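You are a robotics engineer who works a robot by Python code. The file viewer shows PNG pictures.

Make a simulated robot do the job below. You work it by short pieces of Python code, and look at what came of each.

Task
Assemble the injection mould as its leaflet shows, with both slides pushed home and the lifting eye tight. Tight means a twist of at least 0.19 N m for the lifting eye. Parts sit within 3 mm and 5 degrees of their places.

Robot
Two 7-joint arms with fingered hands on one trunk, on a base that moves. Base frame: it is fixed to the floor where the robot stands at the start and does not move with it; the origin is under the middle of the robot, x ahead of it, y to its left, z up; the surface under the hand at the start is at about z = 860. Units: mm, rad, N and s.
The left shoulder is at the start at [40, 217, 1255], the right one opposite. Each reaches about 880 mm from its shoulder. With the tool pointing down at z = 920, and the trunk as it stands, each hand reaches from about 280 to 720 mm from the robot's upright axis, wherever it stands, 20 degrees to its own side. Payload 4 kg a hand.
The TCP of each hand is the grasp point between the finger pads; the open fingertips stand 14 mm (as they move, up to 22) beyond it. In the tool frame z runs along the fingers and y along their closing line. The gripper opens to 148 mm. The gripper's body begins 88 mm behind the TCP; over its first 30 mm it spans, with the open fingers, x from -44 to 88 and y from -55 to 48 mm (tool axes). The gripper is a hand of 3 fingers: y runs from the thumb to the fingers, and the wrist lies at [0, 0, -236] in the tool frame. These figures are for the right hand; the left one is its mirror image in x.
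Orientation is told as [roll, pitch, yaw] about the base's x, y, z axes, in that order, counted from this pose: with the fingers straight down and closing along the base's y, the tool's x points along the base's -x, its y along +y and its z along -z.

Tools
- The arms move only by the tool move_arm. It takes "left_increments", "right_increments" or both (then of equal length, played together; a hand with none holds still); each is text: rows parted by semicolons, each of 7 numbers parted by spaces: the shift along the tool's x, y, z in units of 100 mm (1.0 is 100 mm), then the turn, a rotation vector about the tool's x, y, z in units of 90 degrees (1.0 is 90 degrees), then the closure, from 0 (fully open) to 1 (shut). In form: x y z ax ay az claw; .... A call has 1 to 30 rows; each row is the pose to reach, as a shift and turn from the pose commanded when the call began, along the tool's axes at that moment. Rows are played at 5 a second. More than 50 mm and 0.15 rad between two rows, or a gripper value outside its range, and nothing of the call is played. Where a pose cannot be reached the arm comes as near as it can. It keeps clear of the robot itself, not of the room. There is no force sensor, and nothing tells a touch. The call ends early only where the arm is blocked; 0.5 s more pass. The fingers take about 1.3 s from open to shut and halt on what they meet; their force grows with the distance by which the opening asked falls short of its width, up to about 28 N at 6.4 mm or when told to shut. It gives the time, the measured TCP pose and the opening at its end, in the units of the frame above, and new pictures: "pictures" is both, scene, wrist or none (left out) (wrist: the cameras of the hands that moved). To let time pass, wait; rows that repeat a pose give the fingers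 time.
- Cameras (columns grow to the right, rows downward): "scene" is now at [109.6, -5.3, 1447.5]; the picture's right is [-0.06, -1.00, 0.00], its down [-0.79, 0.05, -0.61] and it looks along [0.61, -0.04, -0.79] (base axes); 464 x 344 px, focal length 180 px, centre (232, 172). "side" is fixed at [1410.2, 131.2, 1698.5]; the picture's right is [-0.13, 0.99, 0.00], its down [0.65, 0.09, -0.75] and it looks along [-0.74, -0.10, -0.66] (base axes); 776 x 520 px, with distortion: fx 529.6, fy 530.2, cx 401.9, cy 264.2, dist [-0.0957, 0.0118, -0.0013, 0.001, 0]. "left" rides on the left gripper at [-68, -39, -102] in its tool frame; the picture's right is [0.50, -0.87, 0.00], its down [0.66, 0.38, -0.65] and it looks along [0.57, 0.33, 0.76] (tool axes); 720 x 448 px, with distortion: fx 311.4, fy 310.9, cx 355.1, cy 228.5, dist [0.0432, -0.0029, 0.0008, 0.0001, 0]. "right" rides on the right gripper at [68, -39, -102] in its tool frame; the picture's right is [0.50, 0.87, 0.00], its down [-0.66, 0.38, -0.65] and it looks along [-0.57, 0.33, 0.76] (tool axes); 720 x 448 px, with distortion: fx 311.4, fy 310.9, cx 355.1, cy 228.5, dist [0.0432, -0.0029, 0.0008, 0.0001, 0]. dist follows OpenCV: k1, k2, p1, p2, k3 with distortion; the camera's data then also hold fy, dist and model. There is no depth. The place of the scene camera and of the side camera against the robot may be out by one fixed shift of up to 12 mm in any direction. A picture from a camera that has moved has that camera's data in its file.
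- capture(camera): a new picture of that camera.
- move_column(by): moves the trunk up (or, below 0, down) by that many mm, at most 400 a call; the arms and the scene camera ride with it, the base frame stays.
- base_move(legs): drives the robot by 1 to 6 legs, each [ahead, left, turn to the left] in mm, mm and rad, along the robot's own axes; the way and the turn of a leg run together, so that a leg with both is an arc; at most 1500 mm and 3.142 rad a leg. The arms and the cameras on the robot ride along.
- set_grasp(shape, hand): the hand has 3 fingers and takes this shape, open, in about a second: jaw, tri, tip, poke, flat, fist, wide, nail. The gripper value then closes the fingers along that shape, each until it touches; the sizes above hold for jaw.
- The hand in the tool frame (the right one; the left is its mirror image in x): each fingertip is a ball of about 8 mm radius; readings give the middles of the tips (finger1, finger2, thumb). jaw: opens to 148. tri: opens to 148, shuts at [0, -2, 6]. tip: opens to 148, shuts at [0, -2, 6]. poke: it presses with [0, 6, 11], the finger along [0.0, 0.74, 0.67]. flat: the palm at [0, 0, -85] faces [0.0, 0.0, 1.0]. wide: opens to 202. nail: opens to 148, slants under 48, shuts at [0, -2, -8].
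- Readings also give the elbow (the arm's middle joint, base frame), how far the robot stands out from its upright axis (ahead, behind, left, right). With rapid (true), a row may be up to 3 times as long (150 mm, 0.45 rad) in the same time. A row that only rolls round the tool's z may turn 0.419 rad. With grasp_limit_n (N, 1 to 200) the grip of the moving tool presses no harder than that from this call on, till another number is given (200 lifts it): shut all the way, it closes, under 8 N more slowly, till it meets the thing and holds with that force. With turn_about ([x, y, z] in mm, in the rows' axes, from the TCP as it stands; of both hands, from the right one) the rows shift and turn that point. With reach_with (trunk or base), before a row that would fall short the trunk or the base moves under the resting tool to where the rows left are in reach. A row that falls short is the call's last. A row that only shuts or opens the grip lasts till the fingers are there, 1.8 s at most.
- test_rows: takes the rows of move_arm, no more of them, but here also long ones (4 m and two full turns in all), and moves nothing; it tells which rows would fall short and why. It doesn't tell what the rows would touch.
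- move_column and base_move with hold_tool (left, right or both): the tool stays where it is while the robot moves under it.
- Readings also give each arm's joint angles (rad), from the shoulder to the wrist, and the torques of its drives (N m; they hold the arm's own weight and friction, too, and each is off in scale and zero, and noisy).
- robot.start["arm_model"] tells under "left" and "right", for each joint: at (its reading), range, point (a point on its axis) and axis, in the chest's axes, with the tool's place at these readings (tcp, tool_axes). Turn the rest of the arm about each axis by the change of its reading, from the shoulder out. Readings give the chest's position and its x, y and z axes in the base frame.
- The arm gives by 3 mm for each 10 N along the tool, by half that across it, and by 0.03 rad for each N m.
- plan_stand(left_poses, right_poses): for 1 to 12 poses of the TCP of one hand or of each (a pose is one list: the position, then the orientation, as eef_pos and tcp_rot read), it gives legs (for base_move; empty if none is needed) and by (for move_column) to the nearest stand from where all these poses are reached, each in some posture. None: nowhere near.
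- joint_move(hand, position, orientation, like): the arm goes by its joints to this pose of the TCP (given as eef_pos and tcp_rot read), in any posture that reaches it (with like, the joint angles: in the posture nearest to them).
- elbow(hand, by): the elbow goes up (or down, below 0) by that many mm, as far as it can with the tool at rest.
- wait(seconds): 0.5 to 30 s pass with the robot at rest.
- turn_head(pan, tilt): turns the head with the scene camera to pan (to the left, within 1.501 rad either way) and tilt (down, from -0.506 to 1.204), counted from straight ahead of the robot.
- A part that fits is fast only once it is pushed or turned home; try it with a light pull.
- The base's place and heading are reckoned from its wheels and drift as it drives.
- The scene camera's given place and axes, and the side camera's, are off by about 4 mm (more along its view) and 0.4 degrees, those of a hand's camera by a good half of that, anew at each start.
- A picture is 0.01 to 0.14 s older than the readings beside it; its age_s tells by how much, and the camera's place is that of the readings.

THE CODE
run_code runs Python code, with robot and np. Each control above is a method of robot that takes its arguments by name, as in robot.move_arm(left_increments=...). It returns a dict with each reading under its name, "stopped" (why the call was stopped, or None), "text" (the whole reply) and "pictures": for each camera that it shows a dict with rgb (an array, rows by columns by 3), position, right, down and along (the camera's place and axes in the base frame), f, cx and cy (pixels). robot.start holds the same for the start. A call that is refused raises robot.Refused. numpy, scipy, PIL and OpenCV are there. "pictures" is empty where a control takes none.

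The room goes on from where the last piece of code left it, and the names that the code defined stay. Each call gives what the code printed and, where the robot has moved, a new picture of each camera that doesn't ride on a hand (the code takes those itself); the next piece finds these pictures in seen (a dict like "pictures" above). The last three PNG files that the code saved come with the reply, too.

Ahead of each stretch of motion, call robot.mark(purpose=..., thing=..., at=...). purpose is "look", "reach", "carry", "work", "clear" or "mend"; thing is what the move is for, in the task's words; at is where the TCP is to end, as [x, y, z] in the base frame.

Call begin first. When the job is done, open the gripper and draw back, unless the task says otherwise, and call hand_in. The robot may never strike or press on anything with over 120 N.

Request:
begin()

```text
The code runs in /workdir/runs/start0.
time_s: 0.0
left_eef_pos: [514.7, 187.7, 1174.1]
left_tcp_rot: [0.001, 0.002, 0.0]
left_grip_width: 148.0
left_shape: jaw
left_fingertips: [[-70.9, 40.2, 6.6], [71.4, 41.0, 6.3], [-0.2, -82.5, 5.7]]
left_joint angles: [1.901, 0.616, -1.58, 1.602, -2.051, 2.164, -1.316]
left_joint torques: [17.67, -0.62, 6.51, -0.39, -0.02, -0.06, -0.05]
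left_elbow: [337.3, 403.3, 1359.1]
right_eef_pos: [350.6, -155.5, 1206.5]
right_tcp_rot: [0.003, 0.002, -0.001]
right_grip_width: 147.9
right_shape: jaw
right_fingertips: [[71.1, 41.0, 6.8], [-70.7, 41.6, 6.1], [0.6, -82.1, 5.9]]
right_joint angles: [1.869, 0.665, -1.234, 2.162, -1.943, 2.346, 2.311]
right_joint torques: [11.08, -1.73, 4.86, -1.86, 0.07, -0.09, 0.07]
right_elbow: [329.0, -419.9, 1356.6]
trunk travel left (down, up): [-425.0, 81.0]
robot x, y, heading: [-0.5, 0.5, 0.0]
stands out: [609.0, 276.0, 470.0, 492.0]
chest position: [5.7, -0.4, 1254.7]
chest axes: [[1.0, 0.0, -0.0045], [0.0, 1.0, 0.0], [0.0045, 0.0, 1.0]]
head pan, tilt: [-0.063, 0.909]
at 0 s; pictures: scene, side
```

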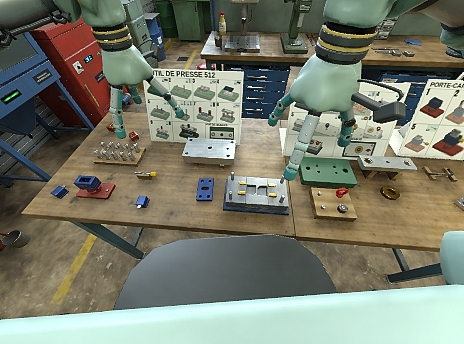

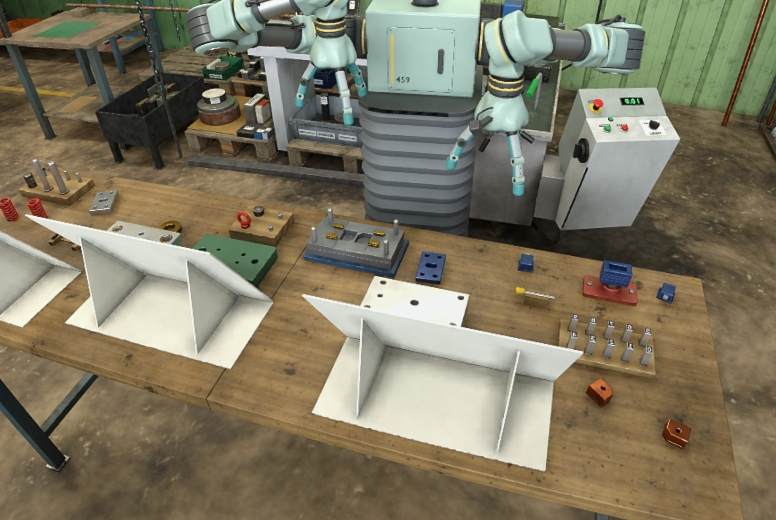

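```python
from PIL import Image
import cv2, json
def save(p,name,s=1,crop=None):
    a=p['rgb'] if isinstance(p,dict) else p
    im=Image.fromarray(np.asarray(a).astype(np.uint8))
    if crop: im=im.crop(crop)
    if s!=1: im=im.resize((int(im.width*s),int(im.height*s)),Image.LANCZOS)
    im.save(name)
print(robot.start.keys())
print(robot.start['arm_model'])
P={}
for c in ['left','right','scene','side']:
    r=robot.capture(camera=c)
    P[c]=r['pictures'][c]
    print(c,{k:v for k,v in P[c].items() if k!='rgb'})
save(P['left'],'l.png',2);save(P['right'],'r.png',2);save(P['scene'],'s.png',3)
```

```text
dict_keys(['stopped', 'text', 'time_s', 'left_eef_pos', 'left_tcp_rot', 'left_grip_width', 'left_shape', 'left_fingertips', 'left_joint angles', 'left_joint torques', 'left_elbow', 'right_eef_pos', 'right_tcp_rot', 'right_grip_width', 'right_shape', 'right_fingertips', 'right_joint angles', 'right_joint torques', 'right_elbow', 'trunk travel left (down, up)', 'robot x, y, heading', 'stands out', 'chest position', 'chest axes', 'head pan, tilt', 'pictures', 'arm_model'])
{'left': {'at': [1.90084, 0.61628, -1.57952, 1.60274, -2.05076, 2.16351, -1.31633], 'range': [[-1.15192, 2.96706], [-0.40143, 2.56563], [-2.56563, 2.56563], [0.03491, 2.51327], [-2.86234, 2.86234], [-2.86234, 2.86234], [-3.00197, 3.00197]], 'point': [[34.3, 146.4, 1.0], [34.3, 216.5, 1.0], [118.8, 279.9, 30.3], [332.3, 403.1, 104.3], [402.6, 345.6, 127.9], [501.5, 188.0, 160.6], [502.0, 188.0, 105.6]], 'axis': [[0.0, -1.0, 0.0], [-0.3284, 0.0, 0.9445], [-0.7707, -0.5781, -0.268], [0.3236, 0.0071, -0.9462], [-0.5239, 0.834, -0.1729], [0.2138, 0.8381, 0.502], [-0.0082, 0.0, 1.0]], 'slides': [False, False, False, False, False, False, False], 'tcp': [503.5, 188.1, -75.1], 'tool_axes': [[-1.0, -0.0002, -0.0082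], [-0.0002, 1.0, 0.0], [0.0082, 0.0, -1.0]]}, 'right': {'at': [1.86977, 0.6648, -1.23342, 2.16264, -1.94273, 2.3459, 2.31116], 'range': [[-1.15192, 2.96706], [-0.40143, 2.56563], [-2.56563, 2.56563], [0.03491, 2.51327], [-2.86234, 2.86234], [-2.86234, 2.86234], [-3.00197, 3.00197]], 'point': [[34.3, -146.4, 1.0], [34.3, -216.6, 1.0], [116.6, -284.2, 26.7], [322.4, -419.6, 101.6], [345.2, -337.1, 140.1], [337.6, -155.7, 192.2], [338.1, -155.7, 137.2]], 'axis': [[0.0, -1.0, 0.0], [0.2988, 0.0, -0.9543], [0.751, -0.617, 0.2351], [-0.4769, -0.2606, 0.8395], [-0.04, 0.9605, 0.2754], [-0.5783, 0.6413, -0.5044], [0.0086, 0.0012, -1.0]], 'slides': [False, False, False, False, False, False, False], 'tcp': [339.7, -155.4, -43.5], 'tool_axes': [[-1.0, 0.0025, -0.0086], [0.0025, 1.0, 0.0012], [0.0086, 0.0012, -1.0]]}}
left {'position': array([ 583.1,  148.6, 1275.6]), 'right': array([-0.4995, -0.8663,  0.0018]), 'down': array([-0.6541,  0.3785,  0.6549]), 'along': array([-0.5681,  0.3259, -0.7556]), 'f': 311.4, 'cx': 355.1, 'cy': 228.5, 'fy': 310.9, 'dist': array([ 0.0432, -0.0029,  0.0008,  0.0001,  0.    ]), 'model': 'radial', 'age_s': 0.046}
right {'position': array([ 282.1, -196.6, 1307.7]), 'right': array([-0.4966,  0.868 ,  0.0019]), 'down': array([0.6571, 0.3746, 0.6541]), 'along': array([ 0.567 ,  0.3261, -0.7564]), 'f': 311.4, 'cx': 355.1, 'cy': 228.5, 'fy': 310.9, 'dist': array([ 0.0432, -0.0029,  0.0008,  0.0001,  0.    ]), 'model': 'radial', 'age_s': 0.048}
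scene {'position': array([ 109.6,   -5.3, 1447.5]), 'right': array([-6.33e-02, -9.98e-01,  3.00e-04]), 'down': array([-0.79  ,  0.0499, -0.6111]), 'along': array([ 0.6099, -0.0389, -0.7916]), 'f': 179.6, 'cx': 232.0, 'cy': 172.0, 'age_s': 0.033}
side {'position': array([1410.2,  131.2, 1698.5]), 'right': array([-0.1347,  0.9909,  0.    ]), 'down': array([ 0.6549,  0.089 , -0.7505]), 'along': array([-0.7436, -0.1011, -0.6609]), 'f': 529.6, 'cx': 401.9, 'cy': 264.2, 'fy': 530.2, 'dist': array([-0.0957,  0.0118, -0.0013,  0.001 ,  0.    ]), 'model': 'radial', 'age_s': 0.11}
at 0 s; pictures: l.png, r.png, s.png
```

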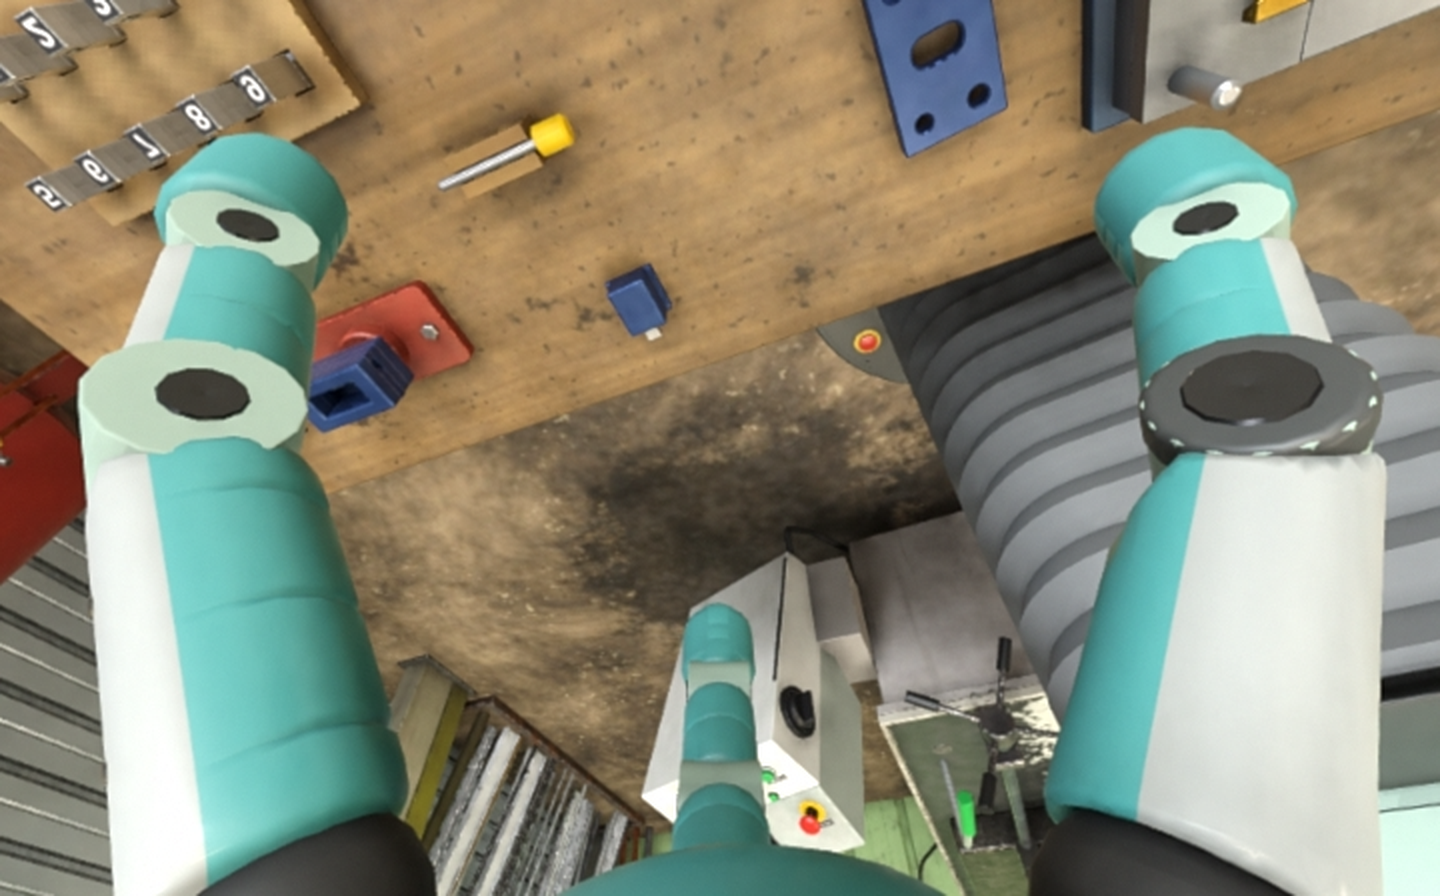

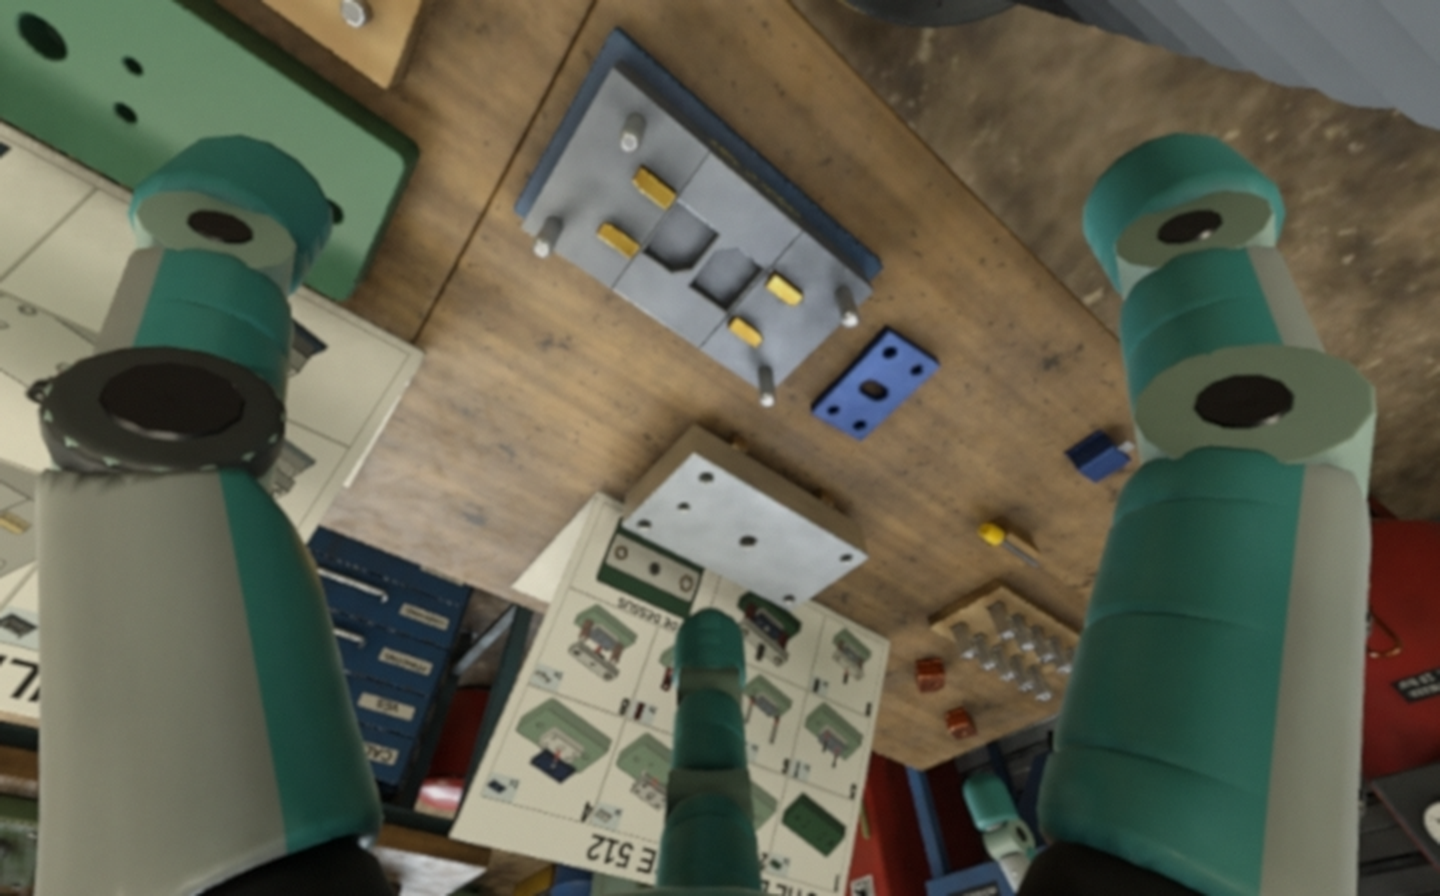

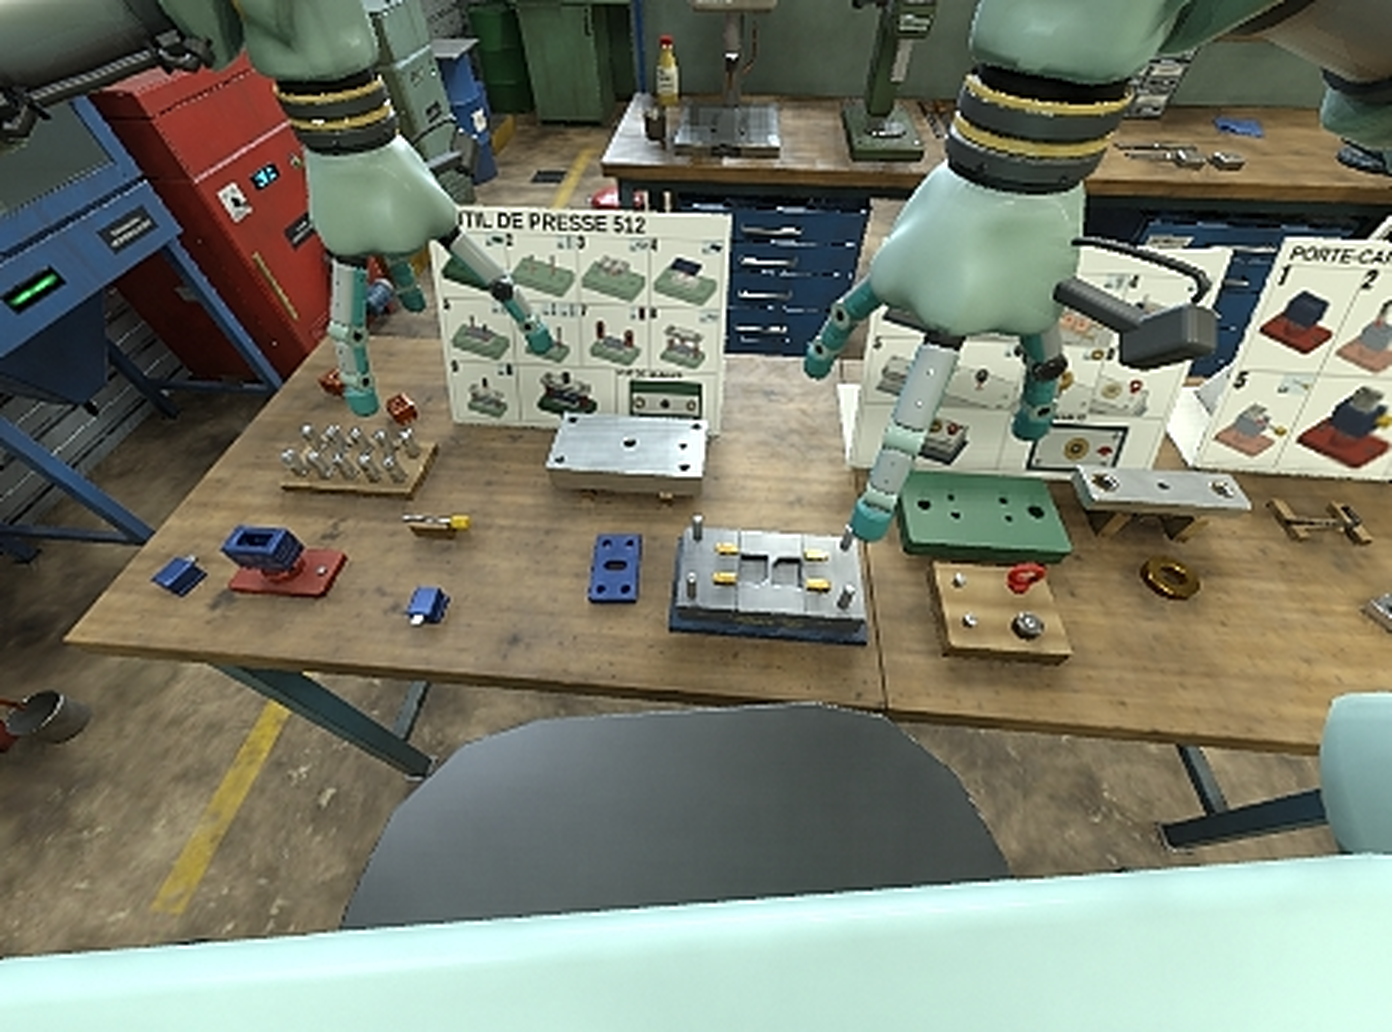

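```python
save(P['side'],'a.png',4,(0,140,400,380));save(P['side'],'b.png',4,(380,200,740,480))
save(P['scene'],'c.png',7,(260,70,464,240))
```

```text
at 0 s; pictures: a.png, b.png, c.png
```

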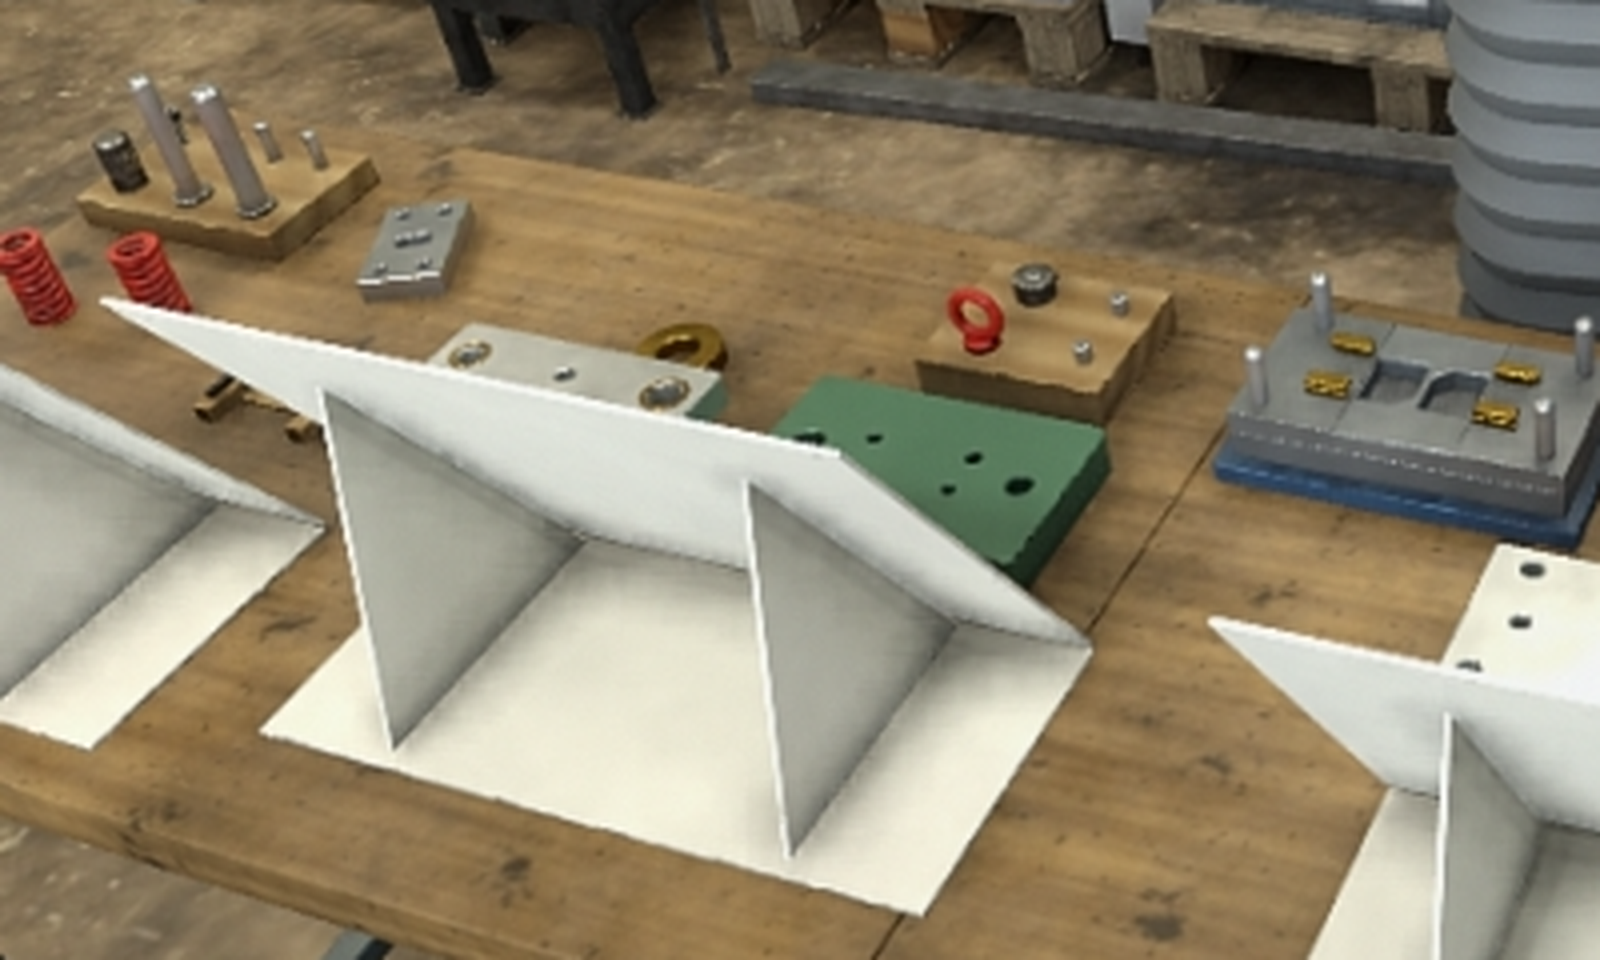

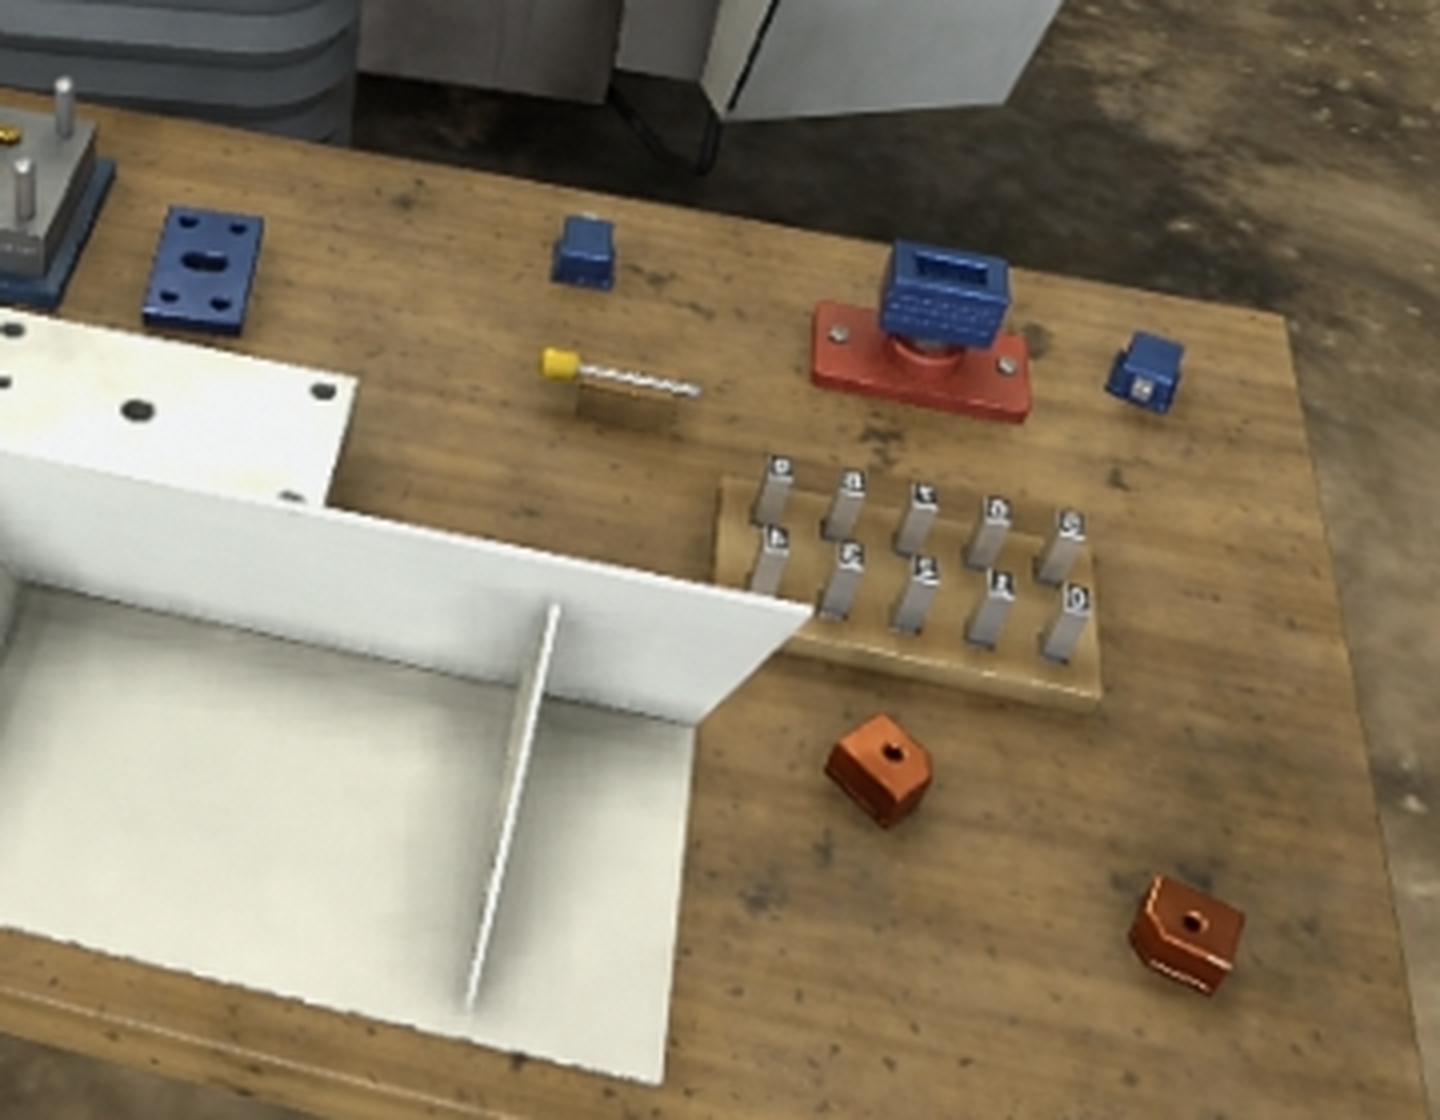

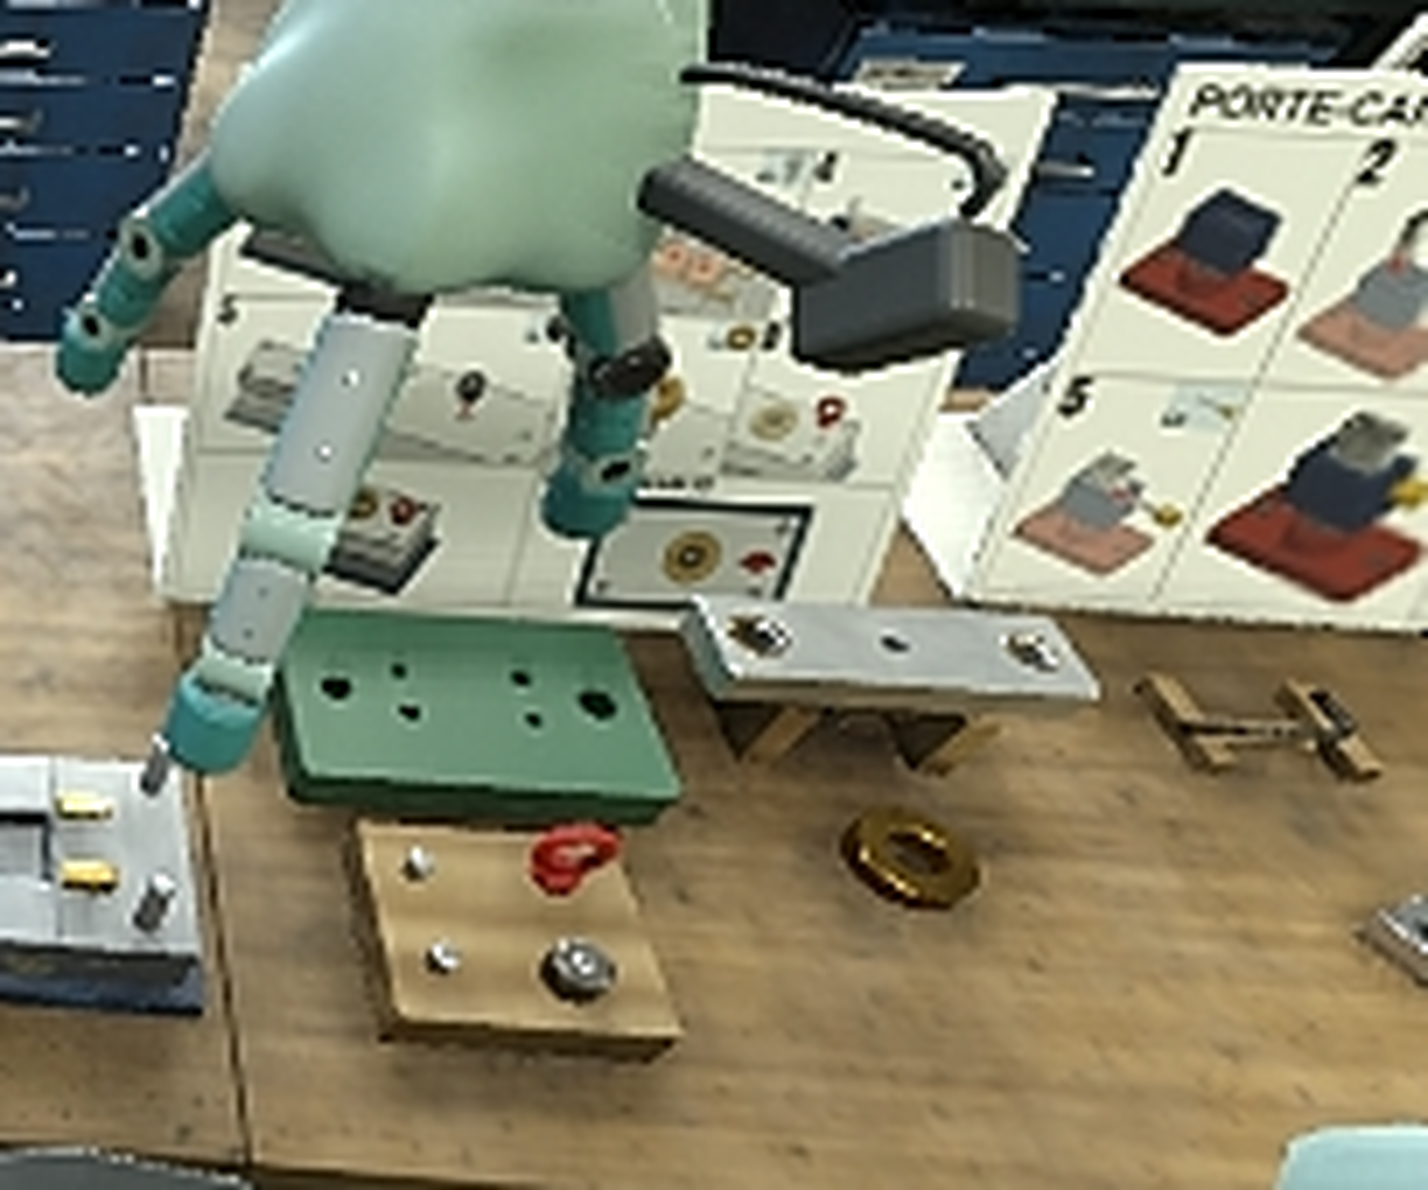

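```python
from scipy.spatial.transform import Rotation as Ro, Slerp
np.set_printoptions(precision=1,suppress=True,linewidth=160)
def KD(p):
    K=np.array([[p['f'],0,p['cx']],[0,p.get('fy',p['f']),p['cy']],[0,0,1.]])
    return K,np.array(p.get('dist',np.zeros(5)),float)
def CR(p):
    M=np.array([p['right'],p['down'],p['along']],float).T
    U,S,Vt=np.linalg.svd(M); return U@Vt
def ray(p,uv):
    K,D=KD(p)
    x=cv2.undistortPointsIter(np.array([[uv]],float),K,D,None,None,(3,50,1e-9))[0,0]
    d=CR(p)@np.array([x[0],x[1],1.]); return np.array(p['position'],float),d/np.linalg.norm(d)
def onz(p,uv,z):
    o,d=ray(p,uv); return o+d*(z-o[2])/d[2]
def proj(p,X):
    K,D=KD(p); X=np.atleast_2d(np.array(X,float))
    Xc=(X-p['position'])@CR(p)
    return cv2.projectPoints(Xc,np.zeros(3),np.zeros(3),K,D)[0][:,0,:]
def tri(*obs):
    A=np.zeros((3,3));b=np.zeros(3);rs=[ray(p,uv) for p,uv in obs]
    for o,d in rs:
        M=np.eye(3)-np.outer(d,d);A+=M;b+=M@o
    X=np.linalg.solve(A,b)
    return X,[round(float(np.linalg.norm(np.cross(X-o,d))),1) for o,d in rs]
S0,D0,L0,Rr0=P['scene'],P['side'],P['left'],P['right']
def sc(u,v): return (u/3-0.33,v/3-0.33)
def sa(u,v): return (u/4-0.375,v/4+140-0.375)
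def sb(u,v): return (u/4+380-0.375,v/4+200-0.375)
def h2(u,v): return (u/2-0.25,v/2-0.25)
print('pillar FL',tri((S0,sc(697,520)),(D0,sa(1544,402)),(Rr0,h2(767,400))))
print('pillar NL',tri((S0,sc(691,578)),(D0,sa(1584,320)),(Rr0,h2(850,320)),(L0,h2(1225,93))))
print('pillar NR',tri((S0,sc(847,592)),(D0,sa(1320,276)),(Rr0,h2(629,143))))
print('pillar FR',tri((S0,sc(850,529)),(D0,sa(1254,352)),(Rr0,h2(541,250))))
print('top plate hole',tri((S0,sc(630,442)),(D0,sb(138,410)),(Rr0,h2(748,541))))
print('slide1',tri((S0,sc(427,600)),(D0,sb(588,236)),(Rr0,h2(1100,462)),(L0,h2(638,303))))
print('slide2',tri((S0,sc(176,572)),(D0,sb(1152,355))))
print('ins1',tri((S0,sc(402,403)),(D0,sb(892,752))))
print('ins2',onz(D0,sb(1192,922),885))
print('eye',tri((S0,sc(1027,575)),(D0,sa(975,315))))
print('sprue',tri((S0,sc(1030,622)),(D0,sa(1035,275))))
print('pin1',tri((S0,sc(960,577)),(D0,sa(1082,347))))
print('pin2',tri((S0,sc(970,619)),(D0,sa(1120,298))))
print('ring',tri((S0,sc(1171,575)),(D0,sa(682,345))))
print('leaflet bottom L',onz(D0,sa(1090,650),860),onz(S0,sc(852,467),860))
print('leaflet bottom R',onz(S0,sc(1150,478),860))
print('leaflet top R',tri((S0,sc(1231,249)),(D0,sa(103,300))))
print('leaflet top L',onz(D0,sa(840,455),1090))
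print('other leaflet top',tri((S0,sc(732,213)),(D0,sa(1212,622))))
print('table corners',onz(D0,sb(1283,315),860),onz(S0,sc(66,637),860),onz(S0,sc(885,708),860),onz(S0,sc(322,338),860))
```

```text
pillar FL (array([488.3, -31.1, 946.9]), [2.6, 0.4, 2.5])
pillar NL (array([409.3, -19.7, 947.6]), [2.9, 0.3, 2.9, 0.1])
pillar NR (array([ 384.4, -185.8,  945.7]), [3.4, 1.2, 2.5])
pillar FR (array([ 464.2, -206.9,  946.4]), [3.1, 0.2, 3.1])
top plate hole (array([648.2,  52.8, 920.5]), [2.9, 0.2, 2.9])
slide1 (array([435.5, 292.6, 884.4]), [4.0, 3.6, 3.5, 2.2])
slide2 (array([498.6, 610.3, 885.3]), [1.9, 1.9])
ins1 (array([795.2, 418.6, 889.3]), [4.3, 4.3])
ins2 [867.8 547.  885. ]
eye (array([ 411.2, -405.6,  915.6]), [0.2, 0.2])
sprue (array([ 356. , -387. ,  909.2]), [0.2, 0.2])
pin1 (array([ 419.9, -334.3,  904.2]), [0.0, 0.0])
pin2 (array([ 366.4, -326.5,  903.7]), [0.3, 0.3])
ring (array([ 421.3, -611.9,  878.8]), [1.2, 1.2])
leaflet bottom L [ 632.5 -266.6  860. ] [ 641.3 -269.7  860. ]
leaflet bottom R [ 592.3 -698.6  860. ]
leaflet top R (array([ 725.6, -695.7, 1128.7]), [0.7, 0.7])
leaflet top L [ 743.3 -309.7 1090. ]
other leaflet top (array([ 859.9,  -98.4, 1128.3]), [1.1, 1.1])
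table corners [422.2 717.4 860. ] [431.2 717.  860. ] [ 288.9 -220.6  860. ] [1024.   632.4  860. ]
at 0 s; pictures: none, as the robot has not moved
```

```python
R0=np.diag([-1.,1,-1])
def Rrpy(rpy): return Ro.from_euler('xyz',rpy).as_matrix()@R0
def rpy(R): return Ro.from_matrix(R@R0).as_euler('xyz')
def Rz(d): return Ro.from_euler('z',d,degrees=True).as_matrix()
def Ry(d): return Ro.from_euler('y',d,degrees=True).as_matrix()
def Rx(d): return Ro.from_euler('x',d,degrees=True).as_matrix()
def Rax(a,d): a=np.array(a,float); return Ro.from_rotvec(a/np.linalg.norm(a)*np.radians(d)).as_matrix()
ST=dict(robot.start)
CMD={}; CL={'left':0.,'right':0.}
def meas(h): return np.array(ST[h+'_eef_pos'],float),Rrpy(ST[h+'_tcp_rot'])
def sync(h): CMD[h]=meas(h)
sync('left');sync('right')
LOG=[]
def upd(r):
    global ST
    ST=dict(ST); ST.update({k:v for k,v in r.items() if k not in('pictures',)}); LOG.append({k:v for k,v in r.items() if k!='pictures'})
    return r
def show(h=None):
    for hh in ([h] if h else ['left','right']):
        p,R=meas(hh)
        print(hh,'pos',p,'rpy',np.round(np.degrees(ST[hh+'_tcp_rot']),2).tolist(),'w',ST[hh+'_grip_width'],'cmd-meas',CMD[hh][0]-p,'q',np.round(ST[hh+'_joint angles'],2).tolist(),'elb',ST[hh+'_elbow'])
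    print('t',ST['time_s'],'stopped',ST['stopped'],'base',ST['robot x, y, heading'],'chest',ST['chest position'])
def path(h,wps,v=40,w=0.13,n=None,ease=True,blend=30,start=None):
    """wps: list of (pos,R,claw); smooth path with rounded corners -> list of poses"""
    p0,Ra=start[:2] if start else CMD[h]; c0=start[2] if start else CL[h]
    pts=[(np.array(p0,float),Ra,c0)]
    for wp in wps:
        p=np.array(wp[0],float) if wp[0] is not None else pts[-1][0]
        R=wp[1] if len(wp)>1 and wp[1] is not None else pts[-1][1]
        c=wp[2] if len(wp)>2 and wp[2] is not None else pts[-1][2]
        pts.append((p,R,c))
    # dense polyline in 'row' time
    T=[0]
    for a,b in zip(pts[:-1],pts[1:]):
        ang=np.linalg.norm(Ro.from_matrix(a[1].T@b[1]).as_rotvec())
        T.append(T[-1]+max(np.linalg.norm(b[0]-a[0])/v,ang/w,abs(b[2]-a[2])/0.16,1e-3))
    T=np.array(T); Pp=np.array([q[0] for q in pts]); sl=Slerp(T,Ro.from_matrix([q[1] for q in pts])); Cc=[q[2] for q in pts]
    def lin(t): return np.array([np.interp(t,T,Pp[:,i]) for i in range(3)])
    def pos(t):
        for k in range(1,len(T)-1):
            b=min(blend/v,(T[k]-T[k-1])/2,(T[k+1]-T[k])/2)
            if b>0 and abs(t-T[k])<b:
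                s=(t-T[k]+b)/(2*b); return (1-s)**2*lin(T[k]-b)+2*s*(1-s)*Pp[k]+s*s*lin(T[k]+b)
        return lin(t)
    if n is None: n=int(np.ceil(T[-1]+(2 if ease and T[-1]>1.5 else 0)))
    n=max(n,1)
    wt=np.ones(n)
    if ease and n>=4: wt[0]=wt[-1]=0.35; wt[1]=wt[-2]=0.75
    ts=np.cumsum(wt)/wt.sum()*T[-1]; ts=np.minimum(ts,T[-1])
    return [(pos(t),sl(t).as_matrix(),float(np.interp(t,T,Cc))) for t in ts]
def rows(h,poses,base=None):
    pc,Rc=base if base else CMD[h]; out=[]
    for p,R,c in poses:
        d=Rc.T@(p-pc)/100; a=Ro.from_matrix(Rc.T@R).as_rotvec()/(np.pi/2)
        out.append(' '.join('%.5f'%x for x in [*d,*a,min(1,max(0,c))]))
    return '; '.join(out)
def play(left=None,right=None,**kw):
    d={h:list(x) for h,x in (('left',left),('right',right)) if x}
    n=max(len(x) for x in d.values())
    for h in d: d[h]+= [d[h][-1]]*(n-len(d[h]))
    pic=kw.pop('pictures',None)
    for i in range(0,n,30):
        a={h+'_increments':rows(h,x[i:i+30]) for h,x in d.items()}
        if pic and i+30>=n: a['pictures']=pic
        r=upd(robot.move_arm(**a,**kw))
        for h,x in d.items():
            e=x[i:i+30][-1]; CMD[h]=(e[0],e[1]); CL[h]=e[2]
        if r['stopped']:
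            print('STOPPED',r['stopped']); print(r['text'])
            for h in d: sync(h)
            break
    return r
def test(left=None,right=None):
    a={}
    for h,x in (('left',left),('right',right)):
        if x:
            if len(x)>30: x=[x[int(round(i))] for i in np.linspace(0,len(x)-1,30)]
            a[h+'_increments']=rows(h,x)
    r=robot.test_rows(**a); print(r['text']); return r
def cap(c): 
    r=robot.capture(camera=c); return r['pictures'][c]
CAMP={'right':np.array([68,-39,-102.]),'left':np.array([-68,-39,-102.])}
CAMR={h:meas(h)[1].T@CR(P[h]) for h in ('left','right')}
CAMP2={h:meas(h)[1].T@(P[h]['position']-meas(h)[0]) for h in ('left','right')}
print(CAMP2,np.round(CAMR['right'],3).tolist())
def vcam(h,p,R):
    q=dict(P[h]); q['position']=np.array(p)+R@CAMP[h]; M=R@CAMR[h]; q['right'],q['down'],q['along']=M.T; return q
leaf=np.array([[637,-268,860],[592,-698,860],[725,-696,1128],[770,-270,1128.]])
Rl=Rz(-6)@Ry(-30)@Rz(-30)@R0
pl=np.array([400,-455,1150.])-Rl@CAMP['right']
print(pl,proj(vcam('right',pl,Rl),leaf))
pp=path('right',[(pl,Rl,0)]);print(len(pp)); test(right=pp)
```

```text
{'left': array([ -68.2,  -39. , -101.7]), 'right': array([  68.7,  -40.9, -101.2])} [[0.497, -0.655, -0.568], [0.867, 0.377, 0.324], [0.002, -0.654, 0.756]]
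[ 518.2 -467.7 1100.9] [[584.1   9. ]
 [117.1  10.5]
 [162.5 316.6]
 [567.3 316.9]]
12
every row is in reach
right fingertips at the last pose, as now bent (base frame): [[492.0, -394.0, 1077.0], [590.0, -476.0, 1139.0], [477.0, -535.0, 1078.0]]
at 0 s; pictures: scene, side
```

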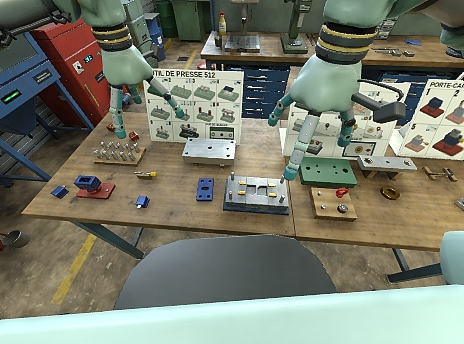

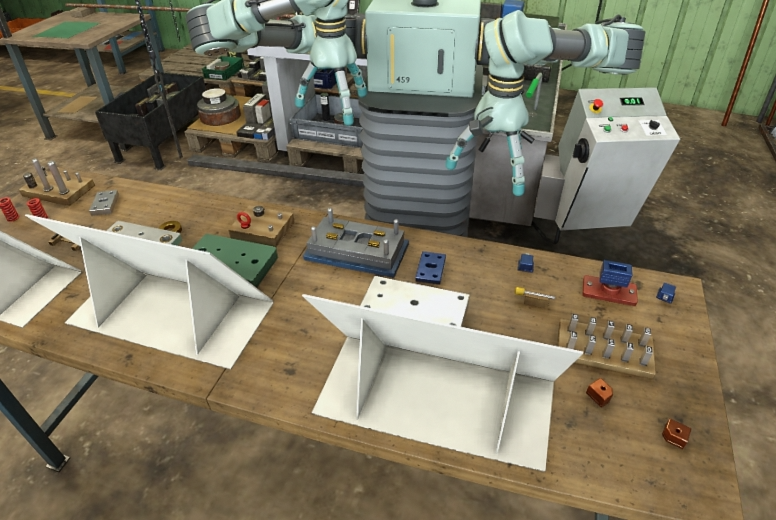

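```python
robot.mark(purpose='look',thing="the mould's leaflet",at=pl.tolist())
r=play(right=pp,pictures='wrist'); show('right')
LF=r['pictures']['right']
save(LF['rgb'][::-1,::-1],'a.png',3,(110,100,630,448))
```

```text
right pos [ 516. -468. 1103.] rpy [16.27, -25.61, -39.76] w 147.9 cmd-meas [ 2.2  0.3 -2.1] q [1.46, 1.36, -1.26, 1.9, -2.32, 1.61, 2.26] elb [143.6, -568.7, 1253.9]
t 3.7 stopped None base [-0.5, 0.5, 0.0] chest [4.5, -0.8, 1253.7]
at 4 s; pictures: scene, side, a.png
```

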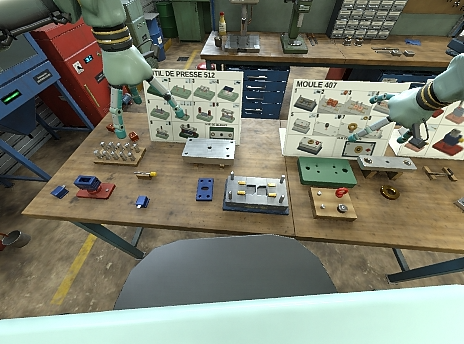

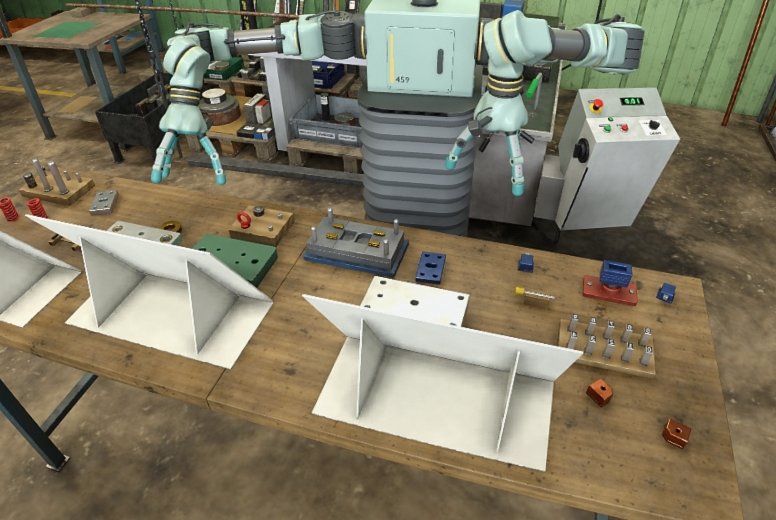

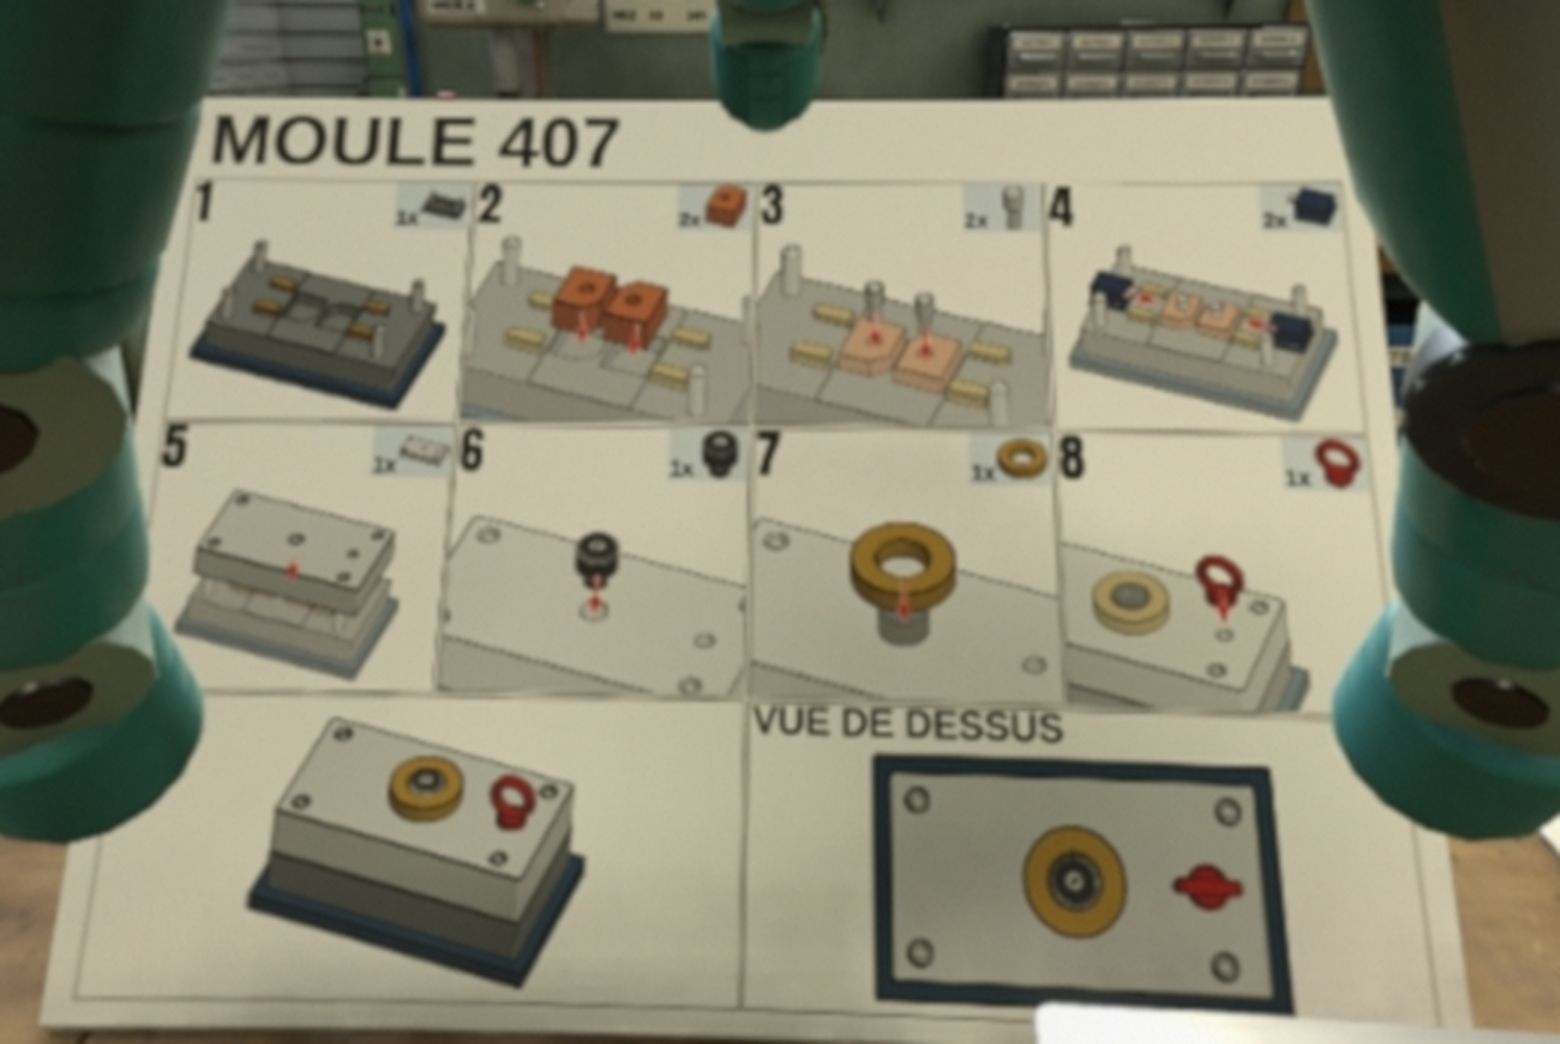

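```python
def avg(c,n=6):
    ps=[cap(c) for i in range(n)]
    q=dict(ps[-1]); q['rgb']=np.mean([p['rgb'].astype(float) for p in ps],0).clip(0,255).astype(np.uint8)
    q['position']=np.mean([p['position'] for p in ps],0)
    for k in('right','down','along'): q[k]=np.mean([p[k] for p in ps],0)
    return q
def sharp(a,s=1.2,k=1.5):
    a=a.astype(np.float32); return np.clip(a+k*(a-cv2.GaussianBlur(a,(0,0),s)),0,255).astype(np.uint8)
LF=avg('right')
A=sharp(LF['rgb'])[::-1,::-1]
save(A,'a.png',8,(165,155,365,245));save(A,'b.png',8,(360,155,565,245));save(A,'c.png',4,(150,240,580,440))
print(robot.capture(camera='right')['text'])
```

```text
taken
at 4 s; pictures: a.png, b.png, c.png
```

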